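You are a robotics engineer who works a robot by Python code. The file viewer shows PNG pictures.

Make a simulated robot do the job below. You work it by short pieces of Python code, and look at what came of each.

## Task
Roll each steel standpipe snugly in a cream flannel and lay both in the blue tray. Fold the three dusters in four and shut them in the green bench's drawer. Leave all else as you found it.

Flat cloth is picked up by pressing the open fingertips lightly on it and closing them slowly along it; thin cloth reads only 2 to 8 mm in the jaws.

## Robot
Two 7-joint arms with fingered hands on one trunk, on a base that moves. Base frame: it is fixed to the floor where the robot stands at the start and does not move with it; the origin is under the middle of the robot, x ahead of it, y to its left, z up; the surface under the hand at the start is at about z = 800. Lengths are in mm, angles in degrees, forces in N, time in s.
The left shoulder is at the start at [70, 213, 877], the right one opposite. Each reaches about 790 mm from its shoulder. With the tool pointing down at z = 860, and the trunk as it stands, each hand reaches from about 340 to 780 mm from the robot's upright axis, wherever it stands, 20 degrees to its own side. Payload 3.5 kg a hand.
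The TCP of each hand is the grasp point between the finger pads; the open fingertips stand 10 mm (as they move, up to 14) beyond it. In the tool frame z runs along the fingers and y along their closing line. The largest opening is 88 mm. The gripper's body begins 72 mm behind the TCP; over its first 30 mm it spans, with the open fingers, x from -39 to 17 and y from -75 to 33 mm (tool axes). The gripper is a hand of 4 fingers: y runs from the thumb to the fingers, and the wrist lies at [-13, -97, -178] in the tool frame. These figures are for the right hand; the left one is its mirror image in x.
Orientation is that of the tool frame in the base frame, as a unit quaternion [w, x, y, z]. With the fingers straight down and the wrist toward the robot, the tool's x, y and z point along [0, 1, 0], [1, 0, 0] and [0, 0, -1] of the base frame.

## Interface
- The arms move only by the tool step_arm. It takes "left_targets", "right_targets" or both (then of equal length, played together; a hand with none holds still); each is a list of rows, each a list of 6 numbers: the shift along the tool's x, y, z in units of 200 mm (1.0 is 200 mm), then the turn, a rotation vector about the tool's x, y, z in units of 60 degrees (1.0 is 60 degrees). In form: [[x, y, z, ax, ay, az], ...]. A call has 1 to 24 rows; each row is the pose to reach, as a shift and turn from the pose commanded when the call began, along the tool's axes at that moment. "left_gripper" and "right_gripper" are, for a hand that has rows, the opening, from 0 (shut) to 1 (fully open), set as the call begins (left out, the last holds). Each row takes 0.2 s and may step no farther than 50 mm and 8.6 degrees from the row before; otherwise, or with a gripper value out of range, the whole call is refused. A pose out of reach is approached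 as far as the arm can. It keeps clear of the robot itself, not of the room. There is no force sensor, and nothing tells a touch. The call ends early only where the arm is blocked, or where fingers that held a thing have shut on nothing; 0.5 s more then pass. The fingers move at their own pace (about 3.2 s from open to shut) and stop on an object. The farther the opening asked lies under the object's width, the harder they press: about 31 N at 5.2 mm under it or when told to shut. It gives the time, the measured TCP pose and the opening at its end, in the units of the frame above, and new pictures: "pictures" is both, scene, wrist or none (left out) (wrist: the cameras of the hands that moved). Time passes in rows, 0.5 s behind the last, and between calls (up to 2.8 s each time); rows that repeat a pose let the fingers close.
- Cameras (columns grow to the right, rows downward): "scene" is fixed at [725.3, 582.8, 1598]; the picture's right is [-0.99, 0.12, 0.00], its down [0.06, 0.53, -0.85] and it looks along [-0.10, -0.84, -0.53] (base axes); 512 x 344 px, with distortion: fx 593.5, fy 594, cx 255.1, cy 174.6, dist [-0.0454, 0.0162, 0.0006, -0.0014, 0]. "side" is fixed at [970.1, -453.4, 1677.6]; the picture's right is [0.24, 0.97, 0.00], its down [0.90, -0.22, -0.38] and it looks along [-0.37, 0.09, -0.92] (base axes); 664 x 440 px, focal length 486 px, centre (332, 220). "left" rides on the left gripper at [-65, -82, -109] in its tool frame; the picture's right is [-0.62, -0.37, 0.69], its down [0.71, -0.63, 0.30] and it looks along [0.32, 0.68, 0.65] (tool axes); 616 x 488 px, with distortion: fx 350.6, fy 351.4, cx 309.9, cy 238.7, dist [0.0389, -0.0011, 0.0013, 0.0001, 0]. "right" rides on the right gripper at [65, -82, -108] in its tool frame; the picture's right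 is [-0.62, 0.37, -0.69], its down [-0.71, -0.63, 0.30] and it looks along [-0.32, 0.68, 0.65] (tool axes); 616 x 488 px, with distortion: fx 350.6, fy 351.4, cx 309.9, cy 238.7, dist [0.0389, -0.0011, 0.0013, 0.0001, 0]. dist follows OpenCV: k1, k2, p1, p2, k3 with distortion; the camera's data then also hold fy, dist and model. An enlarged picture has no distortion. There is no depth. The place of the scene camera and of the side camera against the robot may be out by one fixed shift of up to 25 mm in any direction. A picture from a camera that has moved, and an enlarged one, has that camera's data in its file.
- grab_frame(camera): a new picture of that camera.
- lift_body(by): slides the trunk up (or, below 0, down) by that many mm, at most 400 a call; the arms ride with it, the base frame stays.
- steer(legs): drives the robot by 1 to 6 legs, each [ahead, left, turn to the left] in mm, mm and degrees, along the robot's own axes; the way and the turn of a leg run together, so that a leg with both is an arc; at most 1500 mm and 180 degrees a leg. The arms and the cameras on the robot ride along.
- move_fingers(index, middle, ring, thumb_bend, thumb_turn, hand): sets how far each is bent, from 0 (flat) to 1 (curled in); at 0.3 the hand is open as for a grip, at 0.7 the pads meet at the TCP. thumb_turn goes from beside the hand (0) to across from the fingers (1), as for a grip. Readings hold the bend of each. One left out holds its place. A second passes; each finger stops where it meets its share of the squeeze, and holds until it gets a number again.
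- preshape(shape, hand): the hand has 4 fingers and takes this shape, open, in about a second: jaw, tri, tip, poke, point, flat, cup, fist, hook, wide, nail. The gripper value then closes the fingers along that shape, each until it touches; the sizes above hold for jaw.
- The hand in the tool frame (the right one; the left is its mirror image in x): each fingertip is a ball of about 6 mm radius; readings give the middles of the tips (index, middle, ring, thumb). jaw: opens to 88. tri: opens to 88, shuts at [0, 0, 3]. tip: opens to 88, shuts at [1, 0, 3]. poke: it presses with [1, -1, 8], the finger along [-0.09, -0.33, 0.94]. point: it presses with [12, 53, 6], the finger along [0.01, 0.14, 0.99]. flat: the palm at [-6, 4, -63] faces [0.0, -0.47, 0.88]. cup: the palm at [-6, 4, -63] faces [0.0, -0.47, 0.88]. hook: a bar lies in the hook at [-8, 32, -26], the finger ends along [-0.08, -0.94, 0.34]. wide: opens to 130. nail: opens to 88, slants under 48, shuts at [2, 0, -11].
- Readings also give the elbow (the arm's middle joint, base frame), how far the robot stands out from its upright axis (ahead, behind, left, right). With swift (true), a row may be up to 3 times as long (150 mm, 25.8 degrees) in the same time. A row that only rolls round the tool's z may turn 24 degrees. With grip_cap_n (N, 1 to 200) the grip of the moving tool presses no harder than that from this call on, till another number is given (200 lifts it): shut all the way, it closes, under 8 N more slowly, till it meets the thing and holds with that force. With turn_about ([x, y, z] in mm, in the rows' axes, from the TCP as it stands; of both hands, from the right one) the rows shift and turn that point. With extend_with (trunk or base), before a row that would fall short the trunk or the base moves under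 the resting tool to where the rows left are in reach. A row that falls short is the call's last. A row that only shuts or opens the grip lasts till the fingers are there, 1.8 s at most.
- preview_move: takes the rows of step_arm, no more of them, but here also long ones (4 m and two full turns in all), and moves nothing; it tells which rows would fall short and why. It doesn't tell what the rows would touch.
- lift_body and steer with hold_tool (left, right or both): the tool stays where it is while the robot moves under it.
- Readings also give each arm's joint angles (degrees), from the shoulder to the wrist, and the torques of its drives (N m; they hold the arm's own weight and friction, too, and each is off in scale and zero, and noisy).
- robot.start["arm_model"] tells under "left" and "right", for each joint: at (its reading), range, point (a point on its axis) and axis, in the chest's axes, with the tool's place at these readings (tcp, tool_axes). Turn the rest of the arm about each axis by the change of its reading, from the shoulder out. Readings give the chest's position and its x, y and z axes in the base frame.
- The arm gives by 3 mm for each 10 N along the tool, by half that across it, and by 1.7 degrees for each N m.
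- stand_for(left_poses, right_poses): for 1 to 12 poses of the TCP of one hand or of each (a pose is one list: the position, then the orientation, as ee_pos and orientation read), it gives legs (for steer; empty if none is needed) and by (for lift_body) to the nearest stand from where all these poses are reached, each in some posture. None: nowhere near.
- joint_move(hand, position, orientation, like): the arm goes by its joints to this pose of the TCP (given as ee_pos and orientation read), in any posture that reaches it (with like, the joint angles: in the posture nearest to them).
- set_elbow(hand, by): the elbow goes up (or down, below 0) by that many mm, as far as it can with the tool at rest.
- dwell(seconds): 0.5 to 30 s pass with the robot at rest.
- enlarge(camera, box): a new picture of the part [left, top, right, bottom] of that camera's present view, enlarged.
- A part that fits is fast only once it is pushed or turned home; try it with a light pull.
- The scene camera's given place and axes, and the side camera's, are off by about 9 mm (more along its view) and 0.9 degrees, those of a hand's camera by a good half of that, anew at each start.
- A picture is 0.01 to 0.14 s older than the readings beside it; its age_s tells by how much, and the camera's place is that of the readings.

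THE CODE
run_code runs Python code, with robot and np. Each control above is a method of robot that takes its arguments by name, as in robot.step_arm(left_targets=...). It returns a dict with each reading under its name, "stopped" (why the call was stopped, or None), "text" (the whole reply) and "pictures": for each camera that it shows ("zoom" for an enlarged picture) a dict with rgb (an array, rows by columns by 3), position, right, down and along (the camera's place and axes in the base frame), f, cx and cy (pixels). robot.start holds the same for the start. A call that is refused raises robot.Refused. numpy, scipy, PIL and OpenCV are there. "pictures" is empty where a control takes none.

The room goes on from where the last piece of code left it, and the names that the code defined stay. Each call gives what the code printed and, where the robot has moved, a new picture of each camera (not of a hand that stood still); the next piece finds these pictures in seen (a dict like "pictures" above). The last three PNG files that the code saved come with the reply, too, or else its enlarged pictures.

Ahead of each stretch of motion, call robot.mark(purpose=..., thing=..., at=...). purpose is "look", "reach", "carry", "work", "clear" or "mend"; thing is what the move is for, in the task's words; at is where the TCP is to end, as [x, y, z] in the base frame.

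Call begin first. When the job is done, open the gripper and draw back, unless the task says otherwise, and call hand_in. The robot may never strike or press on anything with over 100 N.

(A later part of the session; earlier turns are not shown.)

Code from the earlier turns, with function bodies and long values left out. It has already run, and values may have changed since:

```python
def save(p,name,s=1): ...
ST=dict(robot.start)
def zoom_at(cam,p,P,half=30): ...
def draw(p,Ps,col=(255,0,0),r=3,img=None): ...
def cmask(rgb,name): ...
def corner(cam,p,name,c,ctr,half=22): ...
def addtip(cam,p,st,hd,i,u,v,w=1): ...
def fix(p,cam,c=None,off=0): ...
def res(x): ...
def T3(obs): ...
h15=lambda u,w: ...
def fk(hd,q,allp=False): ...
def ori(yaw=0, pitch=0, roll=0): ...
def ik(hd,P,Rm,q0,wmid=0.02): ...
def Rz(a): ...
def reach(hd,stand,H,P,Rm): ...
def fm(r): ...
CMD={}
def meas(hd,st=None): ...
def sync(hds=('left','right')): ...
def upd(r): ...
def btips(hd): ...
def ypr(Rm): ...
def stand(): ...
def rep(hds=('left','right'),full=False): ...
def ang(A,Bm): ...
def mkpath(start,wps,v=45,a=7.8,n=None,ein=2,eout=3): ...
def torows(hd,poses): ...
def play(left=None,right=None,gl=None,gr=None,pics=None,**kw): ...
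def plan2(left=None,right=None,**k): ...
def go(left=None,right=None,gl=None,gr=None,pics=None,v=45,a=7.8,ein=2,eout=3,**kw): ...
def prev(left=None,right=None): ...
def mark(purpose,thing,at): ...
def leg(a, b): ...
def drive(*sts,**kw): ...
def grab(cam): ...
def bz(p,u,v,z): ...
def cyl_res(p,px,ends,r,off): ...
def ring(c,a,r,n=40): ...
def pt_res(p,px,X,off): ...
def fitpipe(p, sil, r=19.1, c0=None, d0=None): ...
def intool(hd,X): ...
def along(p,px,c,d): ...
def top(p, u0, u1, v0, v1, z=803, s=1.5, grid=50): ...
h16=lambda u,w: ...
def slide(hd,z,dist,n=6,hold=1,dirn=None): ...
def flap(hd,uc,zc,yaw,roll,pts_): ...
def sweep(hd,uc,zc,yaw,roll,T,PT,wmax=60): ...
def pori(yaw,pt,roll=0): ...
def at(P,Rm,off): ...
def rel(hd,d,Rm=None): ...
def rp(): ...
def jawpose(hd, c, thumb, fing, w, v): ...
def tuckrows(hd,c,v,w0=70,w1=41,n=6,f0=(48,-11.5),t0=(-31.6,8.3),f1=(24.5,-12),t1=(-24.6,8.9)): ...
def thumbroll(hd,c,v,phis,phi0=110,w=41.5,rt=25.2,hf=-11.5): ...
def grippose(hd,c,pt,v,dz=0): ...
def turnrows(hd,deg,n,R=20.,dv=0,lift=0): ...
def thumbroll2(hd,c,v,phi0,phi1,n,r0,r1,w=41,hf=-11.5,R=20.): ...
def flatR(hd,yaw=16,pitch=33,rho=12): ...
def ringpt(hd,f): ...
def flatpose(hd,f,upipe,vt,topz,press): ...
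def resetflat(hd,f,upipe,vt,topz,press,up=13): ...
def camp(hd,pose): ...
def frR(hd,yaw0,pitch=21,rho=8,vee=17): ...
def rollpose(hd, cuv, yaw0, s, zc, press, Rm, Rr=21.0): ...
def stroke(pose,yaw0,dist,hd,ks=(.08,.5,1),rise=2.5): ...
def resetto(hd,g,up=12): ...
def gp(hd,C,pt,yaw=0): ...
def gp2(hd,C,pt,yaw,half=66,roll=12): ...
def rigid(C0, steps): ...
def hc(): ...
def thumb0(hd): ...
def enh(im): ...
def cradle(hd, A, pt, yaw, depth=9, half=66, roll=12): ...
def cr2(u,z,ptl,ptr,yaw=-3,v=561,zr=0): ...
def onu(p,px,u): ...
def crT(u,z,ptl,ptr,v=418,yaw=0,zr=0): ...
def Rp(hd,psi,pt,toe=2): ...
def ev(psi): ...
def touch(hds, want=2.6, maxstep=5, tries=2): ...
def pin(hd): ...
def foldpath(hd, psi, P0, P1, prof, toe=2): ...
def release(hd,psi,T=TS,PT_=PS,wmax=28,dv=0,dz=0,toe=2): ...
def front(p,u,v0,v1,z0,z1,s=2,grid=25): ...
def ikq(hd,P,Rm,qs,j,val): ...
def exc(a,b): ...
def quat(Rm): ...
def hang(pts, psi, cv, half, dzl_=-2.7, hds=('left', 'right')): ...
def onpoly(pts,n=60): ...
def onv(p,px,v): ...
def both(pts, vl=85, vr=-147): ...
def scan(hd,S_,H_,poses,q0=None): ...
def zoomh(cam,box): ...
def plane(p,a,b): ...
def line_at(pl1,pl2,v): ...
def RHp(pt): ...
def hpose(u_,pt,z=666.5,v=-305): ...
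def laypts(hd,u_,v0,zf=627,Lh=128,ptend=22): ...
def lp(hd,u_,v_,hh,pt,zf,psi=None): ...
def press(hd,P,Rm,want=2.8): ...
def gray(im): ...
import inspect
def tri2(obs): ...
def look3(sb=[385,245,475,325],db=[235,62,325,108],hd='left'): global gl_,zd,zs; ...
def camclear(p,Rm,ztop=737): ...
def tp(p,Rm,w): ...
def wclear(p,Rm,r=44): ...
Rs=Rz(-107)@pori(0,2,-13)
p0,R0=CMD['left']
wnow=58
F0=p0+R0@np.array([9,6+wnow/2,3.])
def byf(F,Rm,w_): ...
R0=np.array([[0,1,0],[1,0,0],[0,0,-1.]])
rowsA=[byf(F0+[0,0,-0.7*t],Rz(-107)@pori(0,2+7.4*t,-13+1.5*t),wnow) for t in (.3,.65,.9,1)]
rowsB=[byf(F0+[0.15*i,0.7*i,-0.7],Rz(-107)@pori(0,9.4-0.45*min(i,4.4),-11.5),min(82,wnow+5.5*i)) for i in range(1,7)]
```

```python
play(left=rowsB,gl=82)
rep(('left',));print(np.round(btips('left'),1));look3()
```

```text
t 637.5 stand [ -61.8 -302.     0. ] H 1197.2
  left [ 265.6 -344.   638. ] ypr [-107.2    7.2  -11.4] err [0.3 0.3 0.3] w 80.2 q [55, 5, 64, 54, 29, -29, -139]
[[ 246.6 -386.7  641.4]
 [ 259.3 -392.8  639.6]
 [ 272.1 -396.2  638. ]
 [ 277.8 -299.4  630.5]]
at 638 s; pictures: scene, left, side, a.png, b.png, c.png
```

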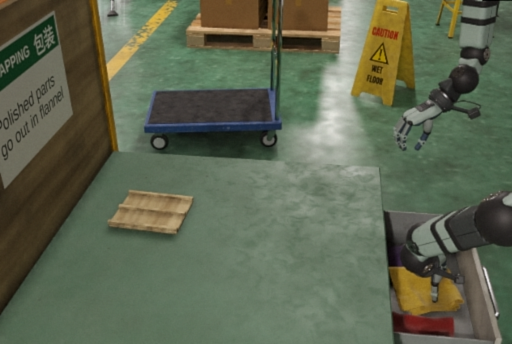

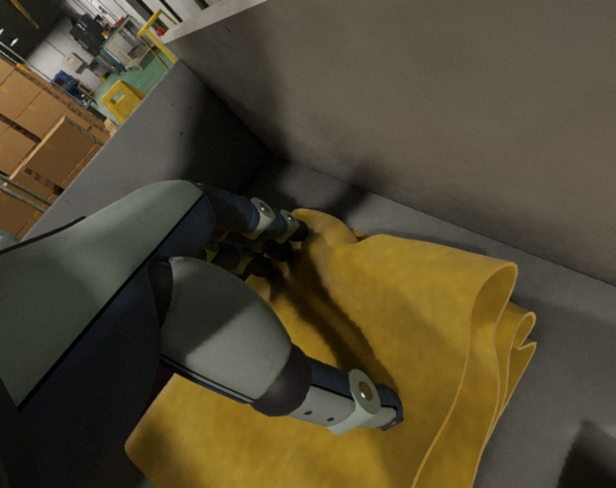

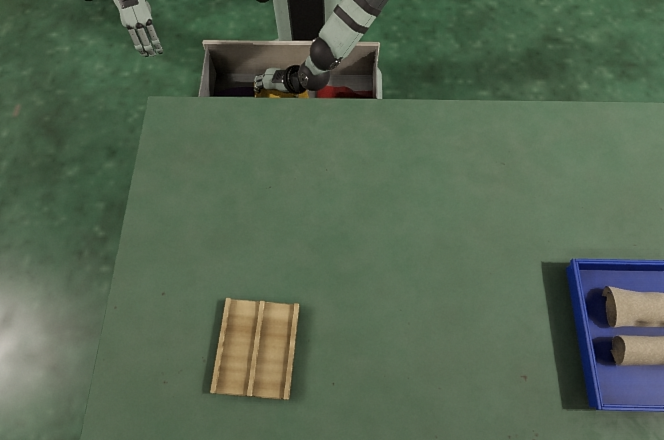

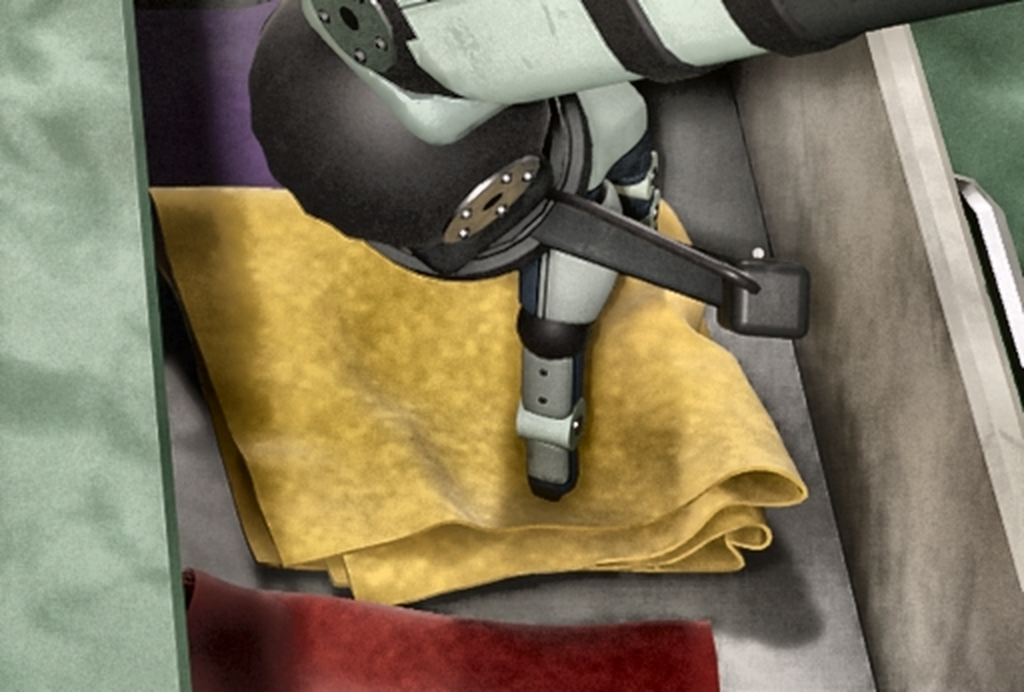

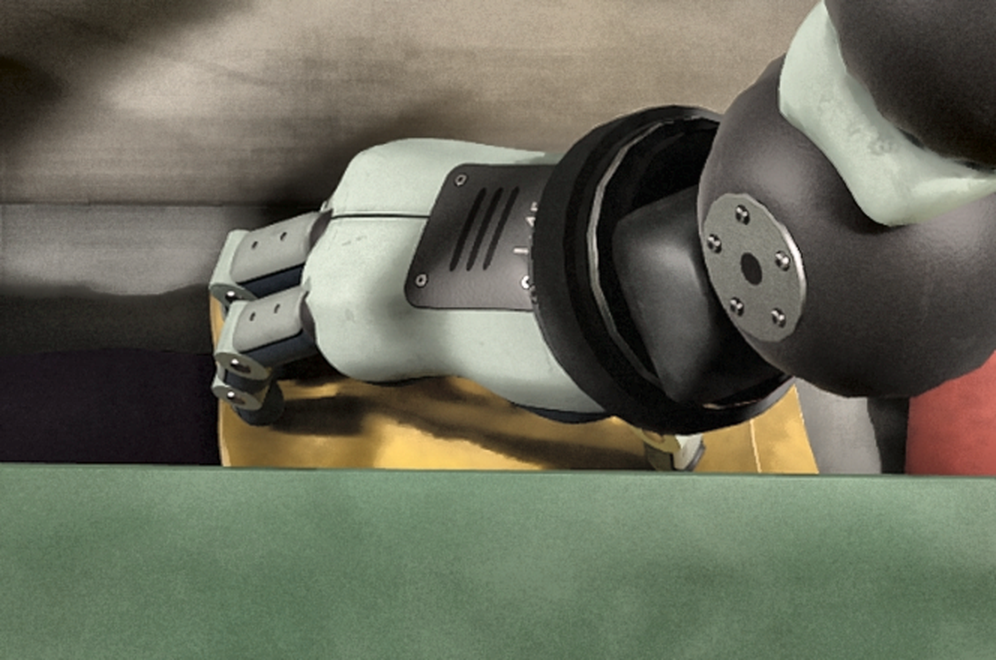

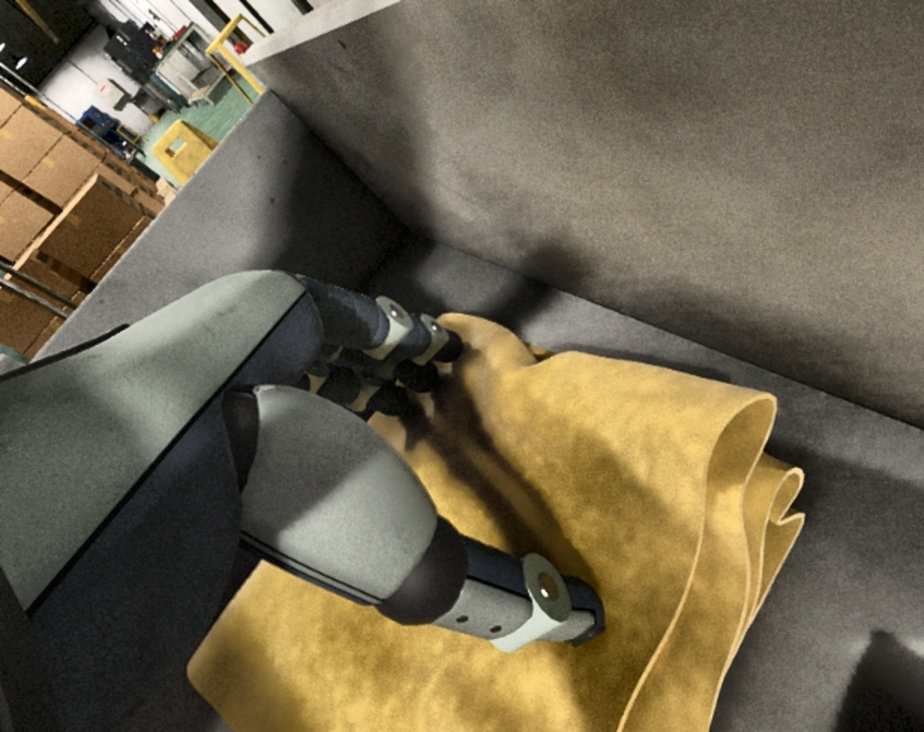

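```python
p0=CMD['left'][0].copy()
wpo=[(p0+[1,0,14],Rz(-107)@pori(0,5,-11)),(p0+[10,4,55],Rz(-102)@pori(0,0,-7)),(np.array([290,-325,770.]),Rp('left',-90,-4,0))]
for p,Rm in wpo: print(camclear(p,Rm),wclear(p,Rm))
mark('clear','yellow duster',wpo[-1][0])
go(left=wpo,v=30,ein=2,eout=2)
rep(('left',));look3()
```

```text
(np.float64(20.1), np.float64(738.5), np.float64(212.9)) 25.0
(np.float64(59.1), np.float64(789.9), np.float64(205.6)) 54.7
(np.float64(132.5), np.float64(867.9), np.float64(198.3)) 90.2
t 639.6 stand [ -61.8 -302.     0. ] H 1197.1
  left [ 291.  -324.8  770.2] ypr [-90.1  -4.2  -2.1] err [1.  0.2 0.2] w 82.3 q [68, 24, 77, 101, 40, 11, -114]
at 640 s; pictures: scene, left, side, a.png, b.png, c.png
```

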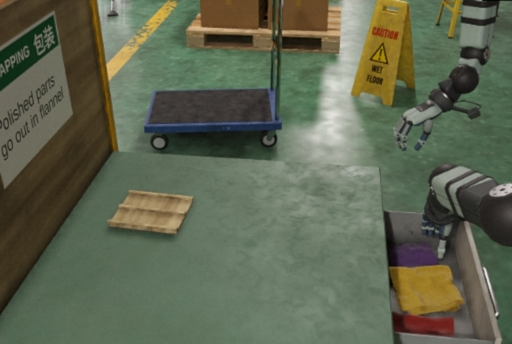

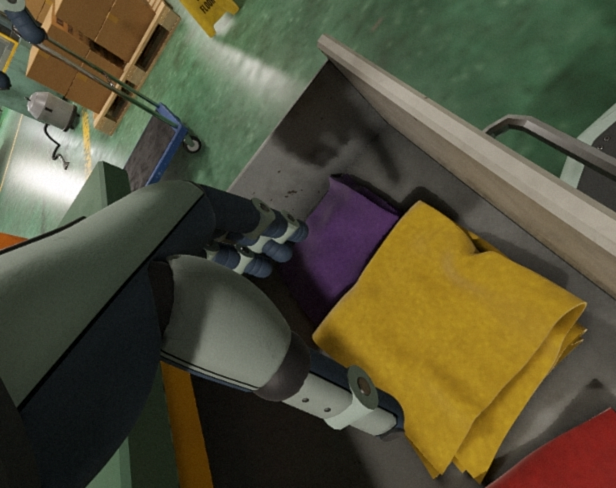

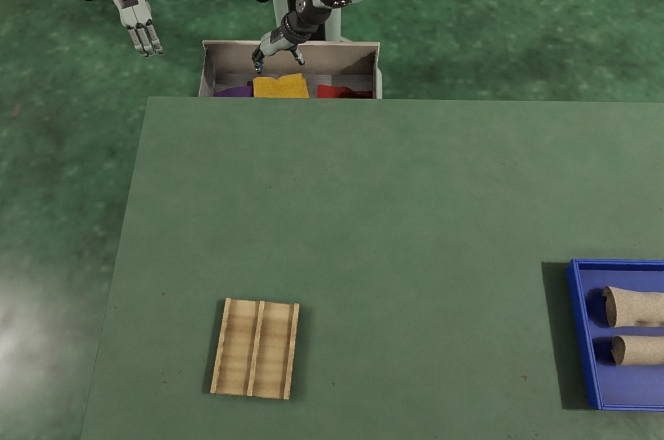

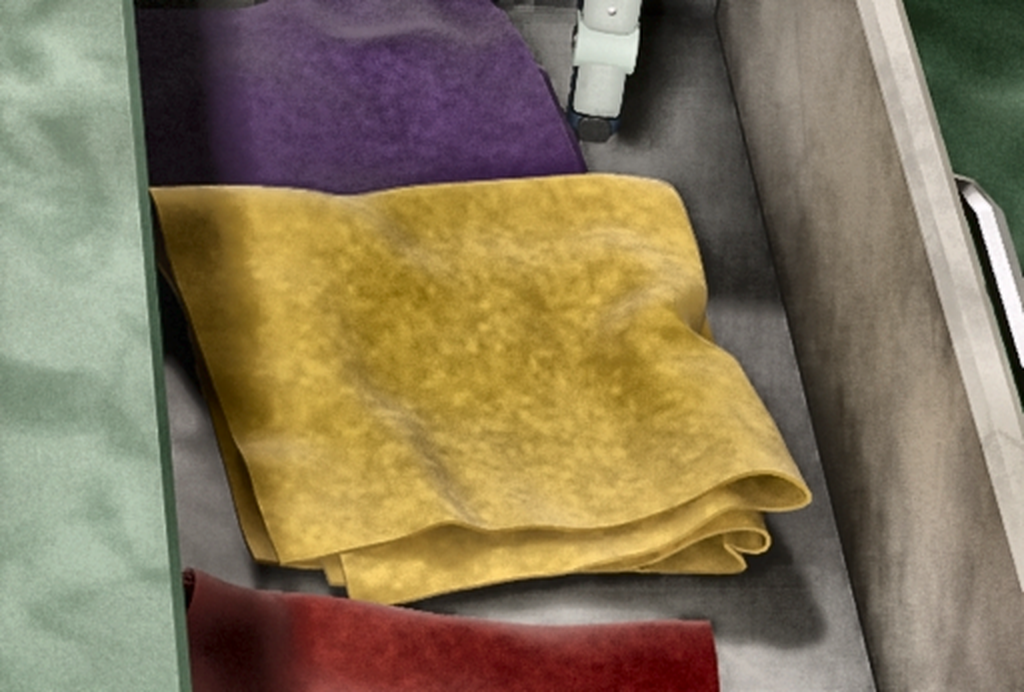

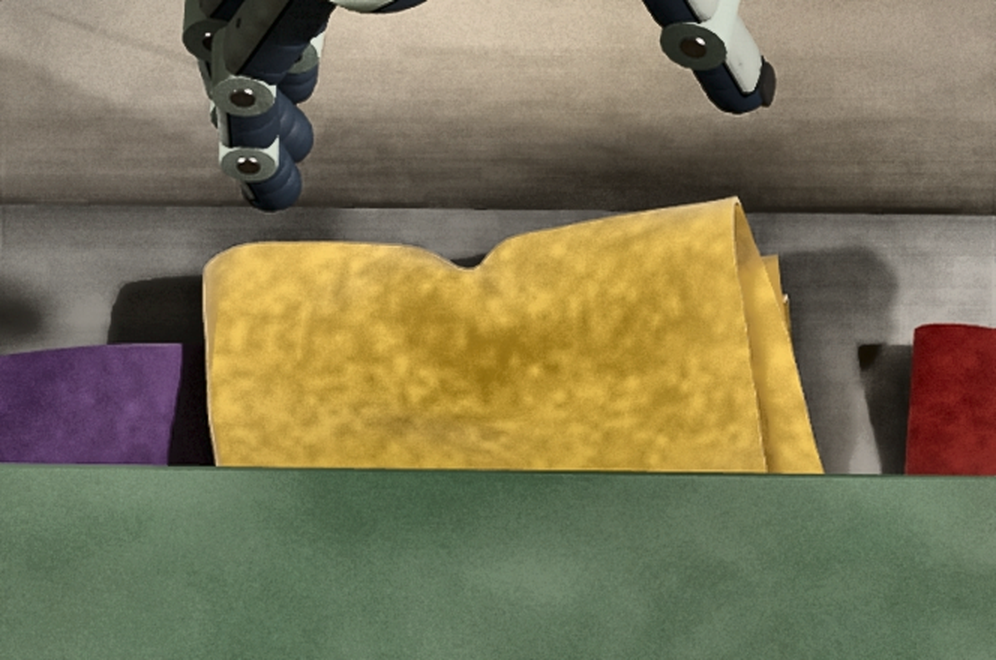

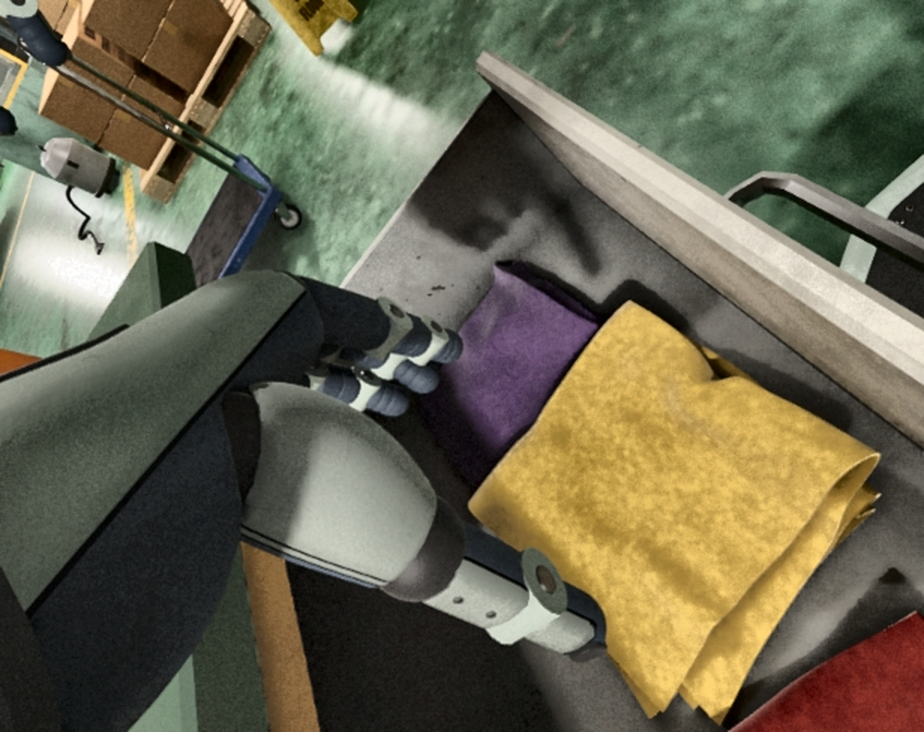

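```python
zs=zoomh('scene',[380,215,512,344]); zd=zoomh('side',[200,40,390,110]); zl=zoomh('left',[260,140,460,340])
save(enh(zs['rgb']),'/tmp/a.png',2);save(enh(zd['rgb']),'/tmp/b.png',1.5);save(enh(zl['rgb']),'/tmp/c.png',1.5)
for nm,a,z in (('y near crease',(672,183),655),):pass
```

```text
at 640 s; pictures: a.png, b.png, c.png
```

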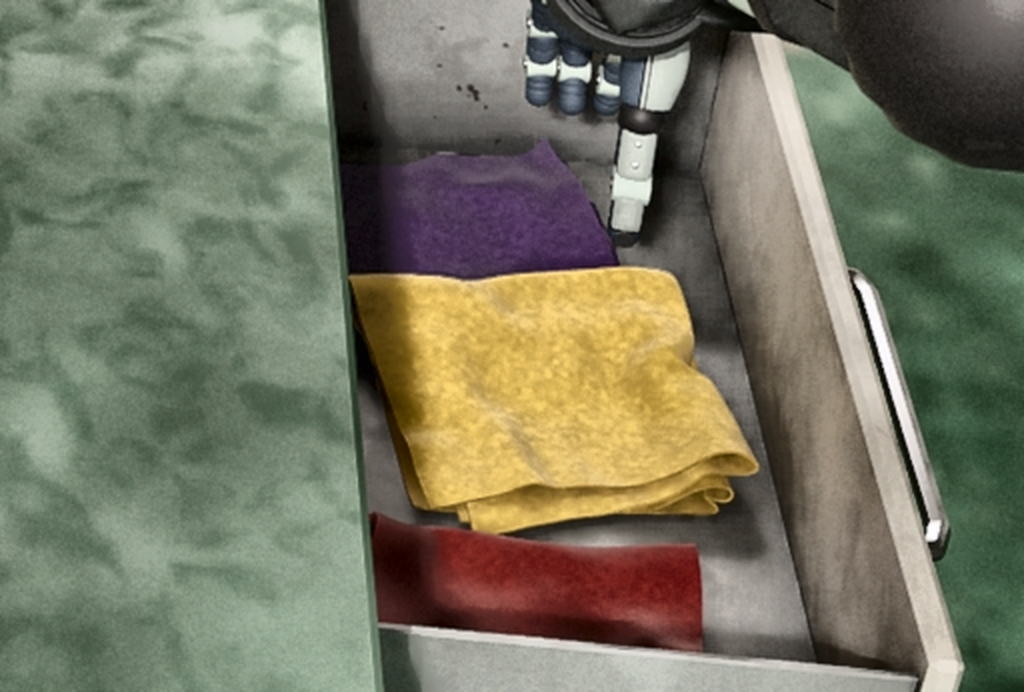

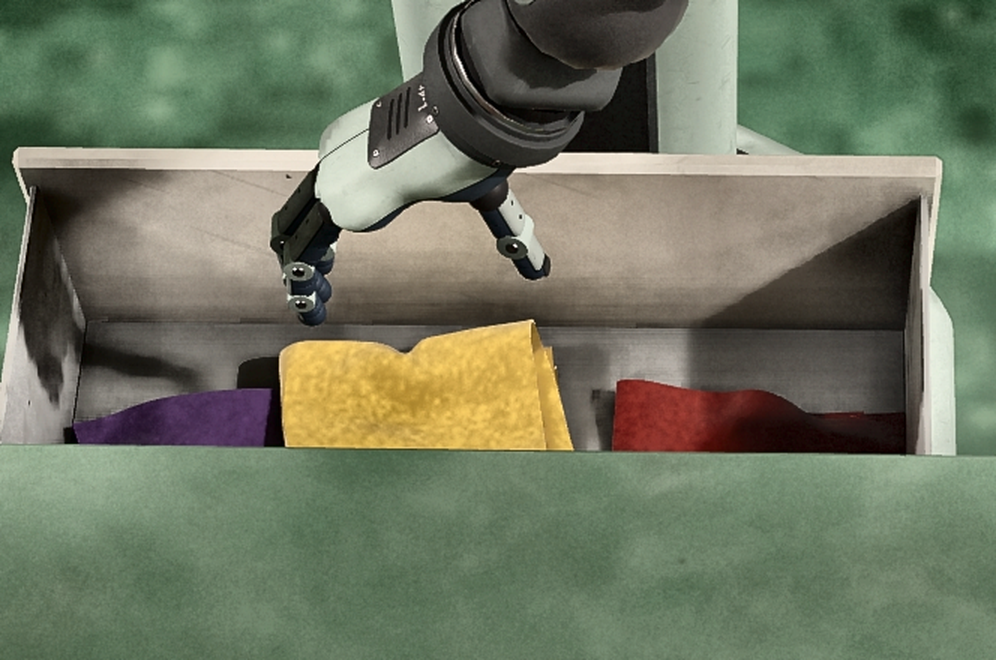

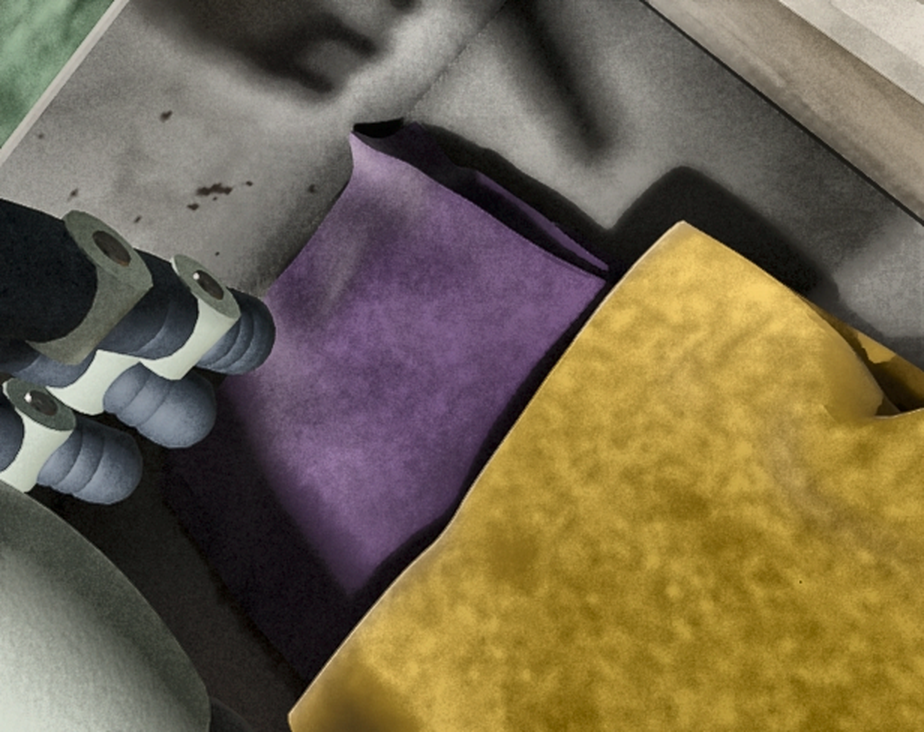

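```python
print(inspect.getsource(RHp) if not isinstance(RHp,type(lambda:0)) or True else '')
wpl=[(np.array([305,-290,835.]),Rp('left',-75,0,0)),(np.array([335,-170,880.]),Rp('left',-45,6,0)),(np.array([345,-40,890.]),Rp('left',-20,10,0))]
prev(left=wpl)
S1=(-165,-280,0.)
off=np.array([stand()[0]-S1[0],stand()[1]-S1[1],0])
def RP(pt,yaw=0): return Rz(yaw)@pori(0,pt,0)
wpr=[(np.array([205,-470,815.]),RP(18,15)),(np.array([165,-380,755.]),RP(26,8)),(np.array([160,-325,705.]),RP(30,3)),(np.array([172,-315,696.]),RP(32,0))]
wpp=[(np.array([260,-315,696.]),RP(35)),(np.array([340,-315,696.]),RP(38)),(np.array([412,-315,696.]),RP(40))]
print(robot.preview_move(right_targets=torows('right',[(p+off,Q) for p,Q in wpr+wpp]))['text'])
print(ST['text'][:1500] if 'text' in ST else list(ST.keys()))
```

```text
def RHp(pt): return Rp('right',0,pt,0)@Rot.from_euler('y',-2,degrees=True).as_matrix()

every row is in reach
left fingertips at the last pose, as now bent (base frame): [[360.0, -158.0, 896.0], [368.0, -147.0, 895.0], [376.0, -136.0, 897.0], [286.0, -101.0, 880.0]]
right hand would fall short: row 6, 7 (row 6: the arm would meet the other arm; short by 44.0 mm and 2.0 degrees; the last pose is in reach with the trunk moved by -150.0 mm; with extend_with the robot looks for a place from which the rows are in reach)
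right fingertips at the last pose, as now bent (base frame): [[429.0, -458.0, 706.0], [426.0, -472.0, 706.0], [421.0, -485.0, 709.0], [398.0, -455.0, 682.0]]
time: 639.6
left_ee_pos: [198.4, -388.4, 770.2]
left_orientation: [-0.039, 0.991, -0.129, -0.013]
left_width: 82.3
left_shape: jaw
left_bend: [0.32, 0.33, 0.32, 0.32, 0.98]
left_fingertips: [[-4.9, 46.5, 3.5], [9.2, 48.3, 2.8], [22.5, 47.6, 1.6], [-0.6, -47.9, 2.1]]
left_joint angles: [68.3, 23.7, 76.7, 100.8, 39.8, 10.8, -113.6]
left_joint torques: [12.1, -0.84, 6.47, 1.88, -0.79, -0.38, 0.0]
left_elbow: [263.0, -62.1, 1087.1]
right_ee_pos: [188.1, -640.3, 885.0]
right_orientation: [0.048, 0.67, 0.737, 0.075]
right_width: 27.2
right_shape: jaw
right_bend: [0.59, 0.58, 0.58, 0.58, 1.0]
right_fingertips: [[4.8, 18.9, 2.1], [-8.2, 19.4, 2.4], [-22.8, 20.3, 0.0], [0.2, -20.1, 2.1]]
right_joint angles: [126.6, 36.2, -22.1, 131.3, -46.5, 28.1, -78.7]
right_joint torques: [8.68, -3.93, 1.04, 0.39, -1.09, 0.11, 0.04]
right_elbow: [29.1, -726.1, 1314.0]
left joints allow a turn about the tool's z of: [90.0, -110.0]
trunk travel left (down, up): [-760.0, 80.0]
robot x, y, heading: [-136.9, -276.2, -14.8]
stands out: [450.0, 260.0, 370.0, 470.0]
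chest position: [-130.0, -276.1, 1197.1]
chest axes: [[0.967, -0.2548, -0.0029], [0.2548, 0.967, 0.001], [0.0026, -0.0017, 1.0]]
at 640 s; pictures: scene, side
```

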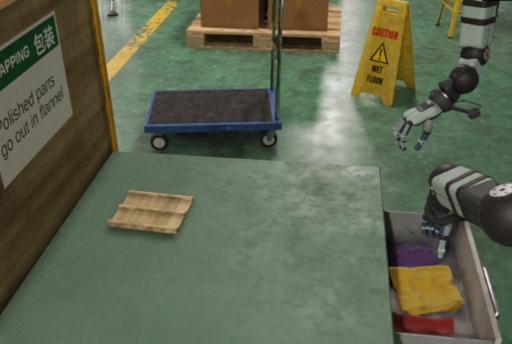

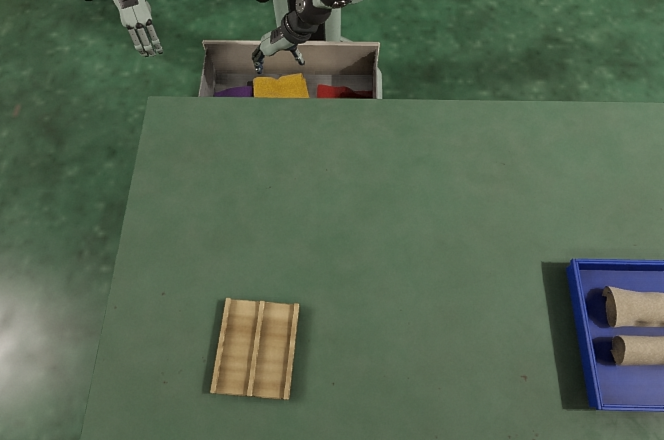

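```python
mark('clear','yellow duster',wpl[-1][0])
go(left=wpl,gl=88,v=45,ein=2,eout=3)
rep()
print(robot.preview_move(right_targets=torows('right',[(p+off,Q) for p,Q in wpr+wpp]))['text'])
```

```text
t 643.0 stand [ -61.8 -302.     0. ] H 1197.2
  left [346.6 -40.7 889.8] ypr [-20.3  10.   -1.9] err [ 1.6 -0.7 -0.2] w 80.9 q [69, 87, 81, 133, 17, 28, -90]
  right [ 345.2 -569.8  885.6] ypr [20.1 10.1  1.6] err [0.2 0.2 0.6] w 27.2 q [126, 36, -22, 131, -46, 28, -78]
every row is in reach
right fingertips at the last pose, as now bent (base frame): [[429.0, -458.0, 706.0], [426.0, -472.0, 706.0], [421.0, -485.0, 709.0], [398.0, -455.0, 682.0]]
at 643 s; pictures: scene, left, side
```

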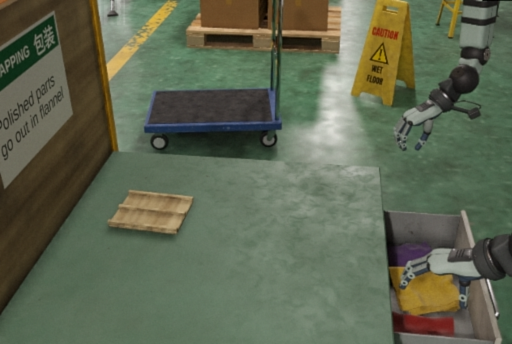

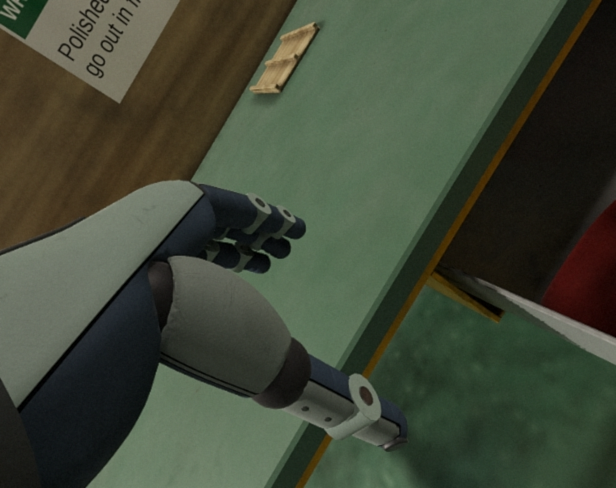

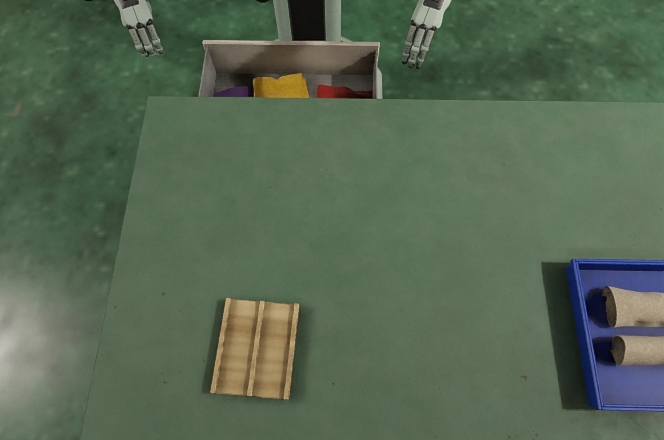

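```python
mark('reach','drawer',wpr[-1][0])
drive(S1)
rep()
wpr=[(np.array([205,-470,818.]),RP(18,15)),(np.array([165,-380,758.]),RP(26,8)),(np.array([158,-327,708.]),RP(30,3)),(np.array([166,-315,697.]),RP(32,0))]
t_=robot.preview_move(right_targets=torows('right',wpr+wpp))['text'];print(t_)
if 'every row' in t_:
    go(right=wpr,gr=0,v=42,ein=2,eout=3,grip_cap_n=200)
    rep(('right',),full=True)
    zs=zoomh('scene',[380,200,512,344]);gr_=grab('right');save(zs,'/tmp/a.png',1.5);save(gr_,'/tmp/b.png',1.3)
```

```text
t 645.8 stand [-162.7 -276.8    0. ] H 1196.9
  left [244.4 -17.5 889.7] ypr [-20.1   9.8  -2. ] err [0. 0. 0.] w 80.9 q [69, 88, 81, 133, 17, 28, -90]
  right [ 245.3 -546.9  884.9] ypr [20.1 10.1  1.6] err [0. 0. 0.] w 27.2 q [126, 36, -22, 131, -46, 28, -78]
every row is in reach
right fingertips at the last pose, as now bent (base frame): [[334.0, -409.0, 707.0], [330.0, -423.0, 707.0], [325.0, -436.0, 710.0], [303.0, -406.0, 683.0]]
t 650.0 stand [-162.7 -276.8   -0.1] H 1196.5
  right [ 165.2 -315.6  697.8] ypr [ 0.1 32.1 -0.2] err [-0.8 -0.6  0.8] w 0.0 q [-4, 14, 98, 86, -77, 16, -161]
    tips [[5.8, 0.8, 2.4], [-8.7, 1.1, 3.0], [-22.8, 2.1, 0.4], [-0.6, -5.5, 1.9]] z [696.2 695.9 698.6 693.3] bend [0.7, 0.72, 0.71, 0.69, 1.0] tq [0.78, -1.55, 0.18, 4.69, -0.48, -0.56, 0.05]
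at 651 s; pictures: scene, right, left, side, a.png, b.png
```

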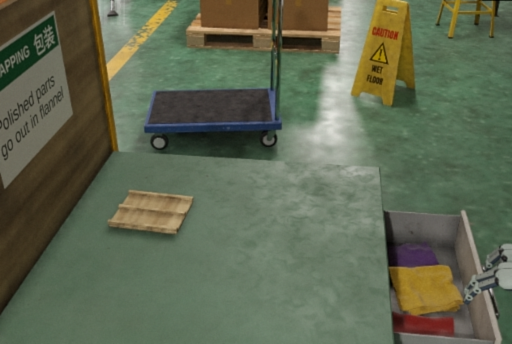

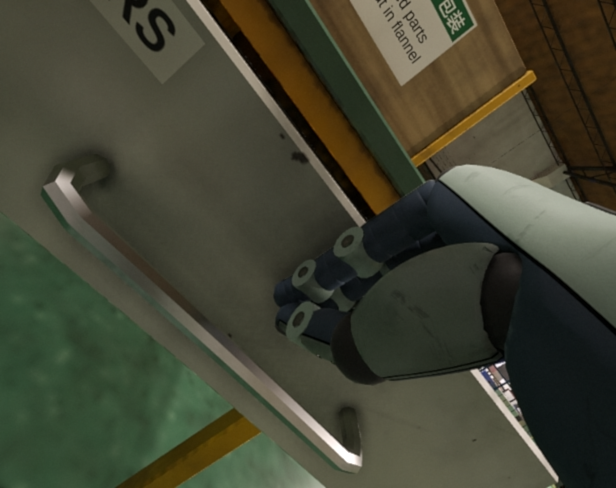

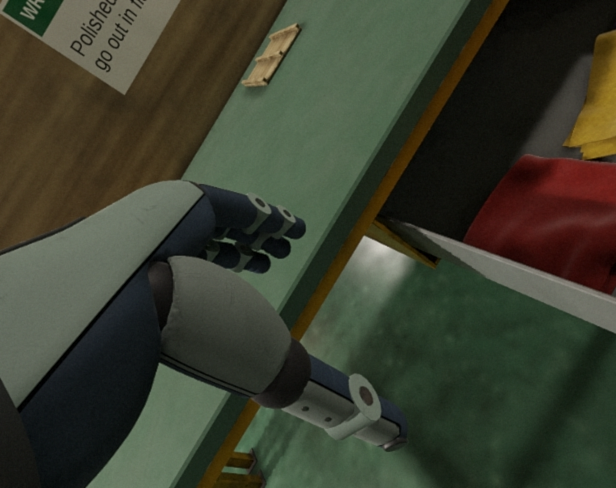

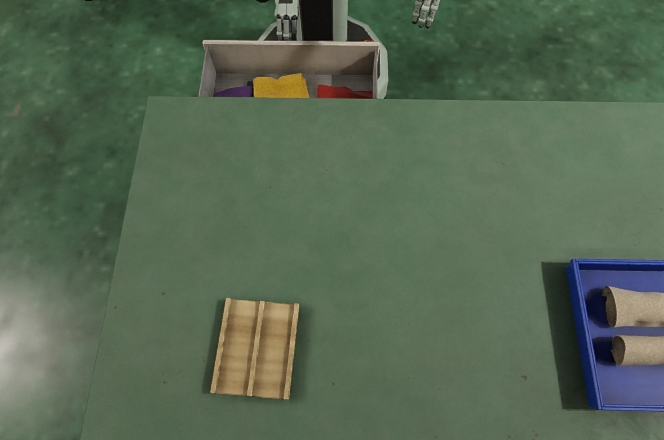

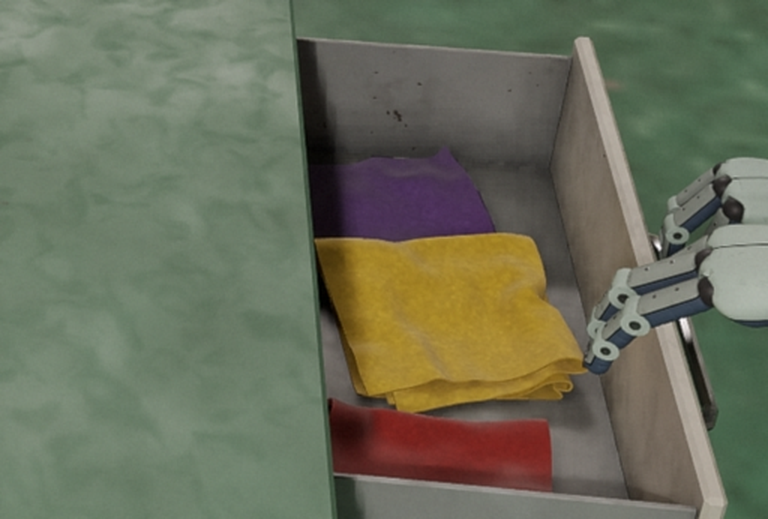

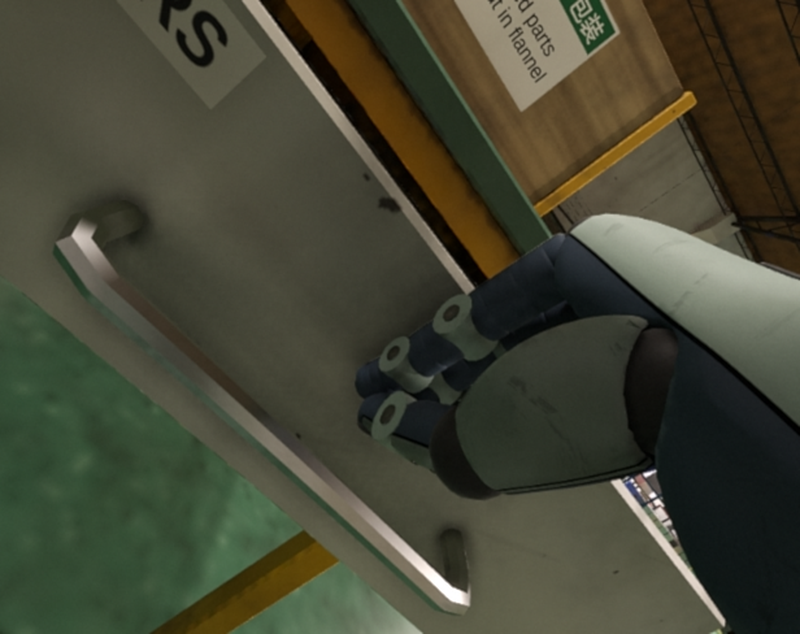

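```python
wpp=[(np.array([182,-315,697.]),RP(32)),(np.array([260,-315,697.]),RP(35)),(np.array([330,-315,697.]),RP(38)),(np.array([380,-315,697.]),RP(40))]
t_=robot.preview_move(right_targets=torows('right',wpp+[(np.array([416,-315,697.]),RP(40))]))['text'];print(t_)
if 'every row' in t_:
    mark('work','drawer',[402,-315,697])
    rows=mkpath(CMD['right'],wpp[:1],v=8,ein=1,eout=0) if False else None
    us=[170,176,183,192,204,220,240,262,284,306,326,344,358,368,375,380]
    rows=[(np.array([u_,-315,697.]),RP(32+8*(u_-166)/(380-166))) for u_ in us]
    play(right=rows)
    rep(('right',),full=True)
    zs=zoomh('scene',[350,200,482,344]);gr_=grab('right');gl_=grab('left');save(zs,'/tmp/a.png',1.5);save(gr_,'/tmp/b.png',1.3);save(gl_,'/tmp/c.png',1.3)
```

```text
every row is in reach
right fingertips at the last pose, as now bent (base frame): [[324.0, -406.0, 696.0], [320.0, -420.0, 697.0], [316.0, -433.0, 699.0], [316.0, -411.0, 693.0]]
t 656.6 stand [-162.7 -276.8    0. ] H 1197.3
  right [ 371.5 -314.8  698.9] ypr [-0.4 40.4 -0.1] err [-8.5  0.2  1.9] w 0.0 q [19, 3, 108, 51, -56, 13, -139]
    tips [[5.0, 1.1, 2.6], [-8.3, -4.0, 0.8], [-23.3, -0.3, -0.3], [-0.1, -6.7, 2.7]] z [697.6 695.7 699.  692.5] bend [0.71, 0.74, 0.72, 0.68, 1.0] tq [14.54, -2.14, 4.42, 3.35, -1.23, -0.82, 0.06]
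at 658 s; pictures: scene, right, side, a.png, b.png, c.png
```

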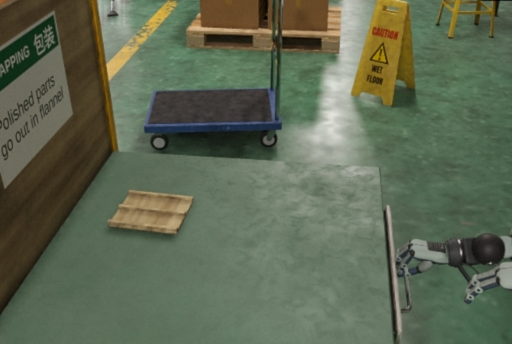

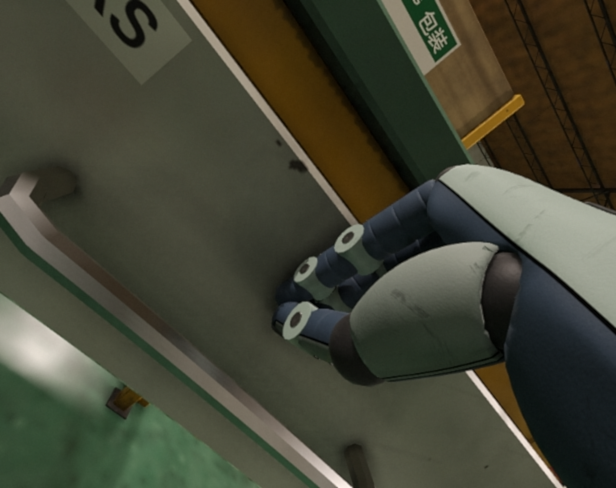

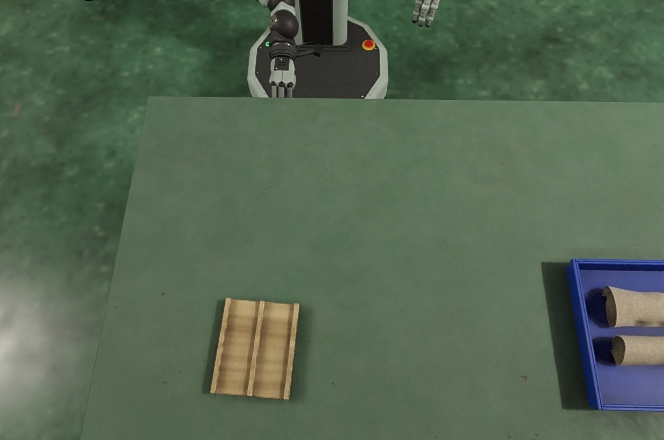

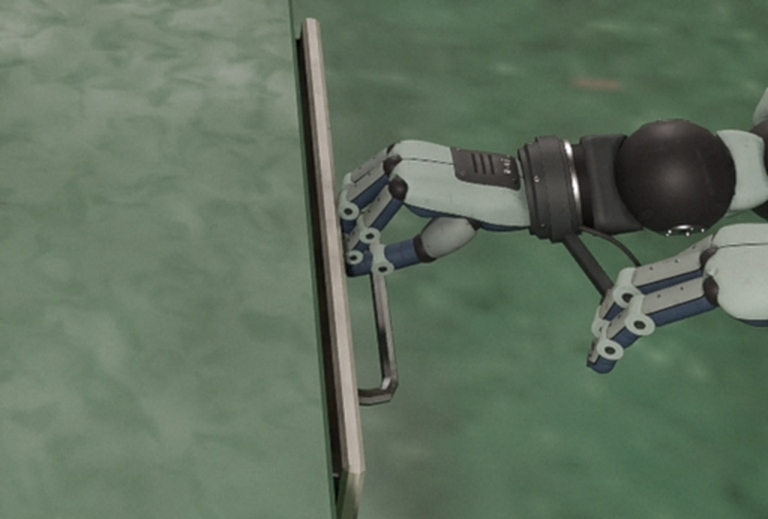

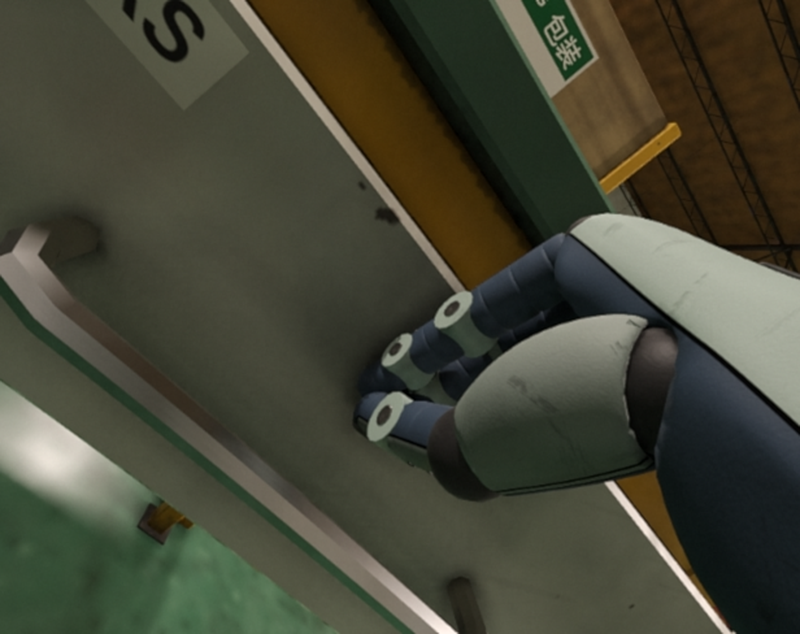

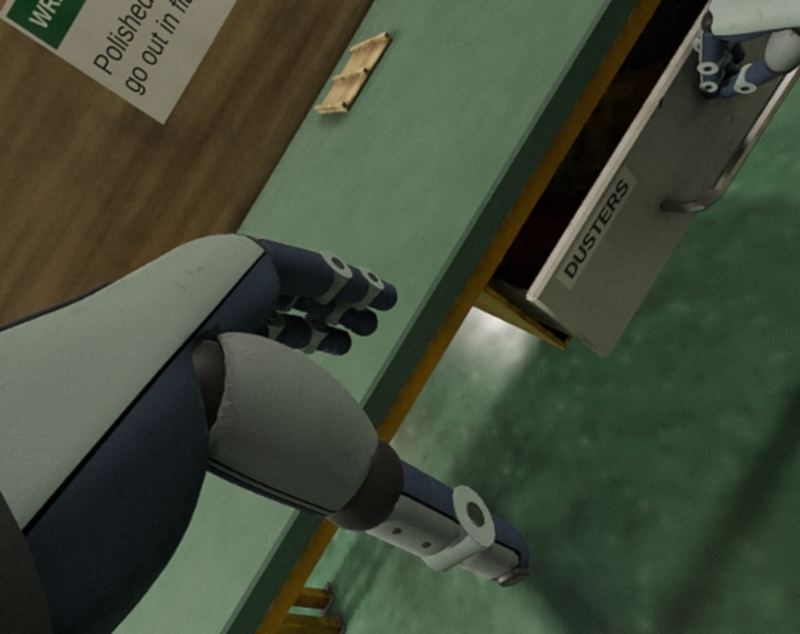

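```python
print('far outer corner now',bz(zs,318/1.5,20/1.5,741),'near outer',bz(zs,363/1.5,470/1.5,741))
zz=zoomh('scene',[380,200,512,344])
print('open: far',bz(zz,589/1.5,38/1.5,741),'near',bz(zz,722/1.5,505/1.5,741))
zl=zoomh('left',[340,170,500,300]);save(enh(zl['rgb']),'/tmp/a.png',1.5)
s0=robot.start['pictures']['scene']['rgb'];s1=grab('scene')['rgb']
save(np.hstack([s0[200:344,350:440],s1[200:344,350:440]]),'/tmp/b.png',5)
```

```text
far outer corner now [ 382.8 -517.9  741. ] near outer [383.8 -89.8 741. ]
open: far [ 198.4 -517.7  741. ] near [200.5 -87.5 741. ]
at 661 s; pictures: a.png, b.png
```

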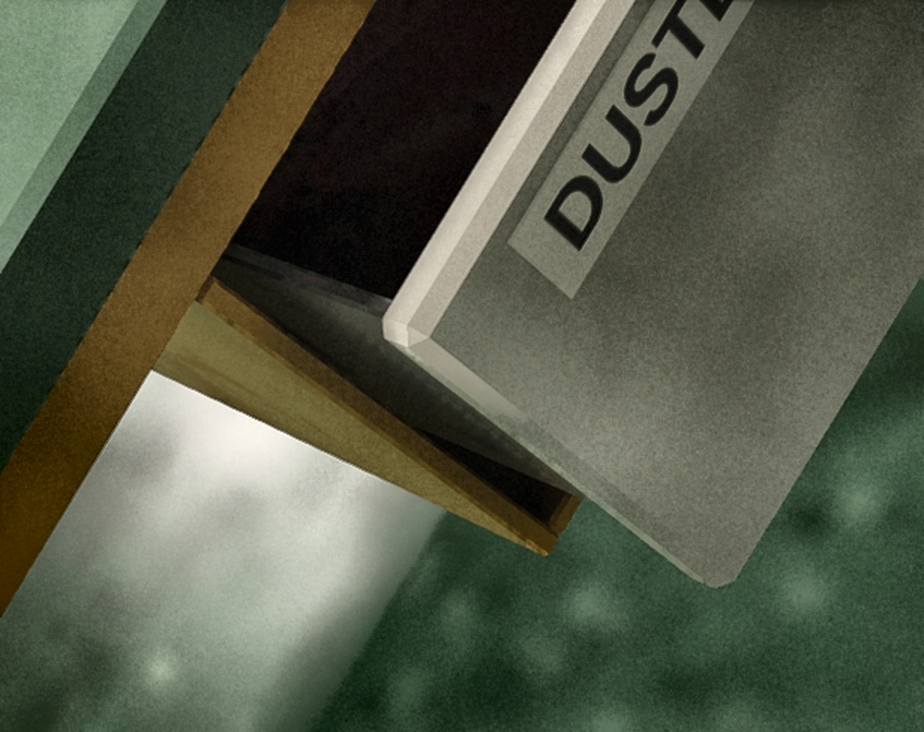

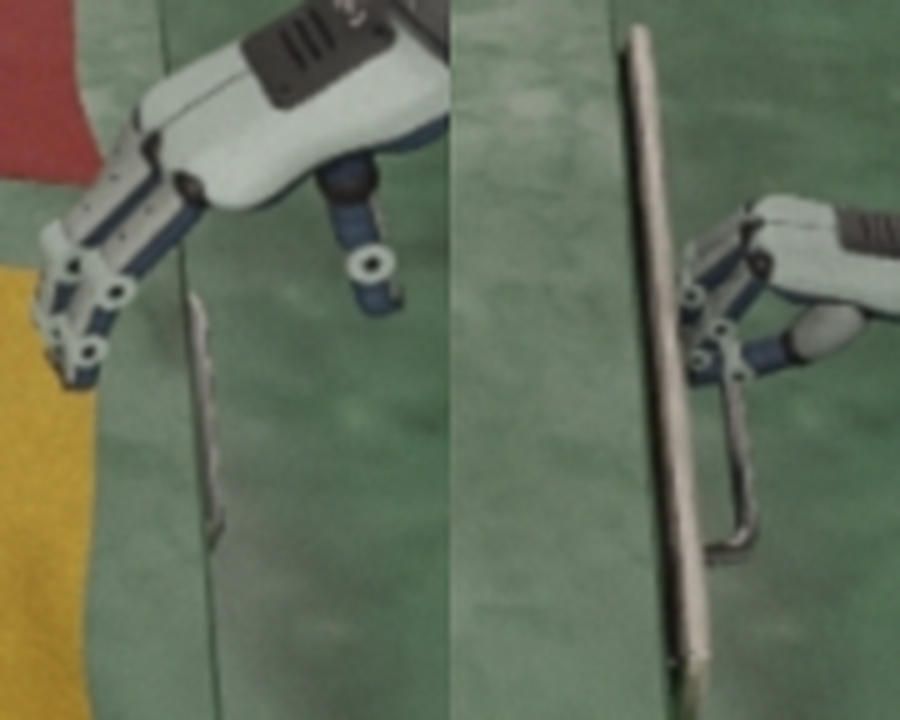

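```python
ps0=fix(robot.start['pictures']['scene'],'scene');ps1=grab('scene')
def barx(im,rows,x0,x1):
    out=[]
    for y in rows:
        seg=im[y,x0:x1].astype(float);gr=seg[:,1]-(seg[:,0]+seg[:,2])/2
        bg=gr[-3:].mean();wgt=np.clip(bg-gr,0,None)
        # right edge at half height
        k=np.argmax(wgt);j=k
        while j<len(wgt)-1 and wgt[j]>wgt[k]/2:j+=1
        out.append(x0+j-1+(wgt[j-1]-wgt[k]/2)/max(1e-6,wgt[j-1]-wgt[j]))
    return np.array(out)
rws=range(285,300)
a=barx(ps0['rgb'],rws,390,402);b=barx(ps1['rgb'],rws,404,418)
print(a.round(1),b.round(1))
U0=np.mean([bz(ps0,x,y,672)[0] for x,y in zip(a,rws)]);U1=np.mean([bz(ps1,x,y,672)[0] for x,y in zip(b,rws)]);print(U0,U1,U0-U1)
```

```text
[393.2 393.4 392.9 393.4 393.  393.9 393.8 393.7 393.6 394.1 394.1 394.3 394.  394.3 394.5] [409.2 409.3 409.6 409.6 409.6 409.5 409.4 409.7 410.  410.1 410.2 410.5 410.6 410.6 410.6]
380.3811228701183 344.41564460010517 35.965478270013136
at 663 s; pictures: none, as the robot has not moved
```

```python
t_=robot.preview_move(right_targets=torows('right',[(np.array([420,-315,696.]),RP(41))]))['text'];print(t_[:120])
us=[384,391,399,406,412,416,419]
play(right=[(np.array([u_,-315,697.-(u_-380)/39]),RP(40+(u_-380)/39)) for u_ in us])
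rep(('right',),full=True)
ps1=grab('scene');b=barx(ps1['rgb'],rws,390,402);print(b.round(1),(b-a).mean())
zl=zoomh('left',[340,170,500,300]);save(enh(zl['rgb']),'/tmp/a.png',1.5)
save(np.hstack([s0[200:344,350:440],ps1['rgb'][200:344,350:440]]),'/tmp/b.png',5)
```

```text
every row is in reach
right fingertips at the last pose, as now bent (base frame): [[328.0, -408.0, 695.0], [318.0, -420
t 666.7 stand [-162.7 -276.8   -0.1] H 1197.4
  right [ 409.8 -314.   699. ] ypr [-0.5 41.5  0.1] err [-9.2  1.   3. ] w 0.0 q [24, -3, 110, 36, -52, 9, -132]
    tips [[5.4, 0.0, 2.9], [-9.0, -4.5, 0.1], [-22.2, -1.6, -1.6], [0.0, -8.1, 1.3]] z [696.8 695.9 699.1 692.7] bend [0.71, 0.74, 0.72, 0.66, 1.0] tq [15.32, -2.1, 3.36, 2.75, -1.01, -0.56, 0.09]
[392.8 392.8 393.5 393.5 393.6 393.6 393.6 393.9 393.6 393.7 394.1 394.1 394.2 394.3 394.8] -0.0111199294532715
at 668 s; pictures: scene, right, side, a.png, b.png
```

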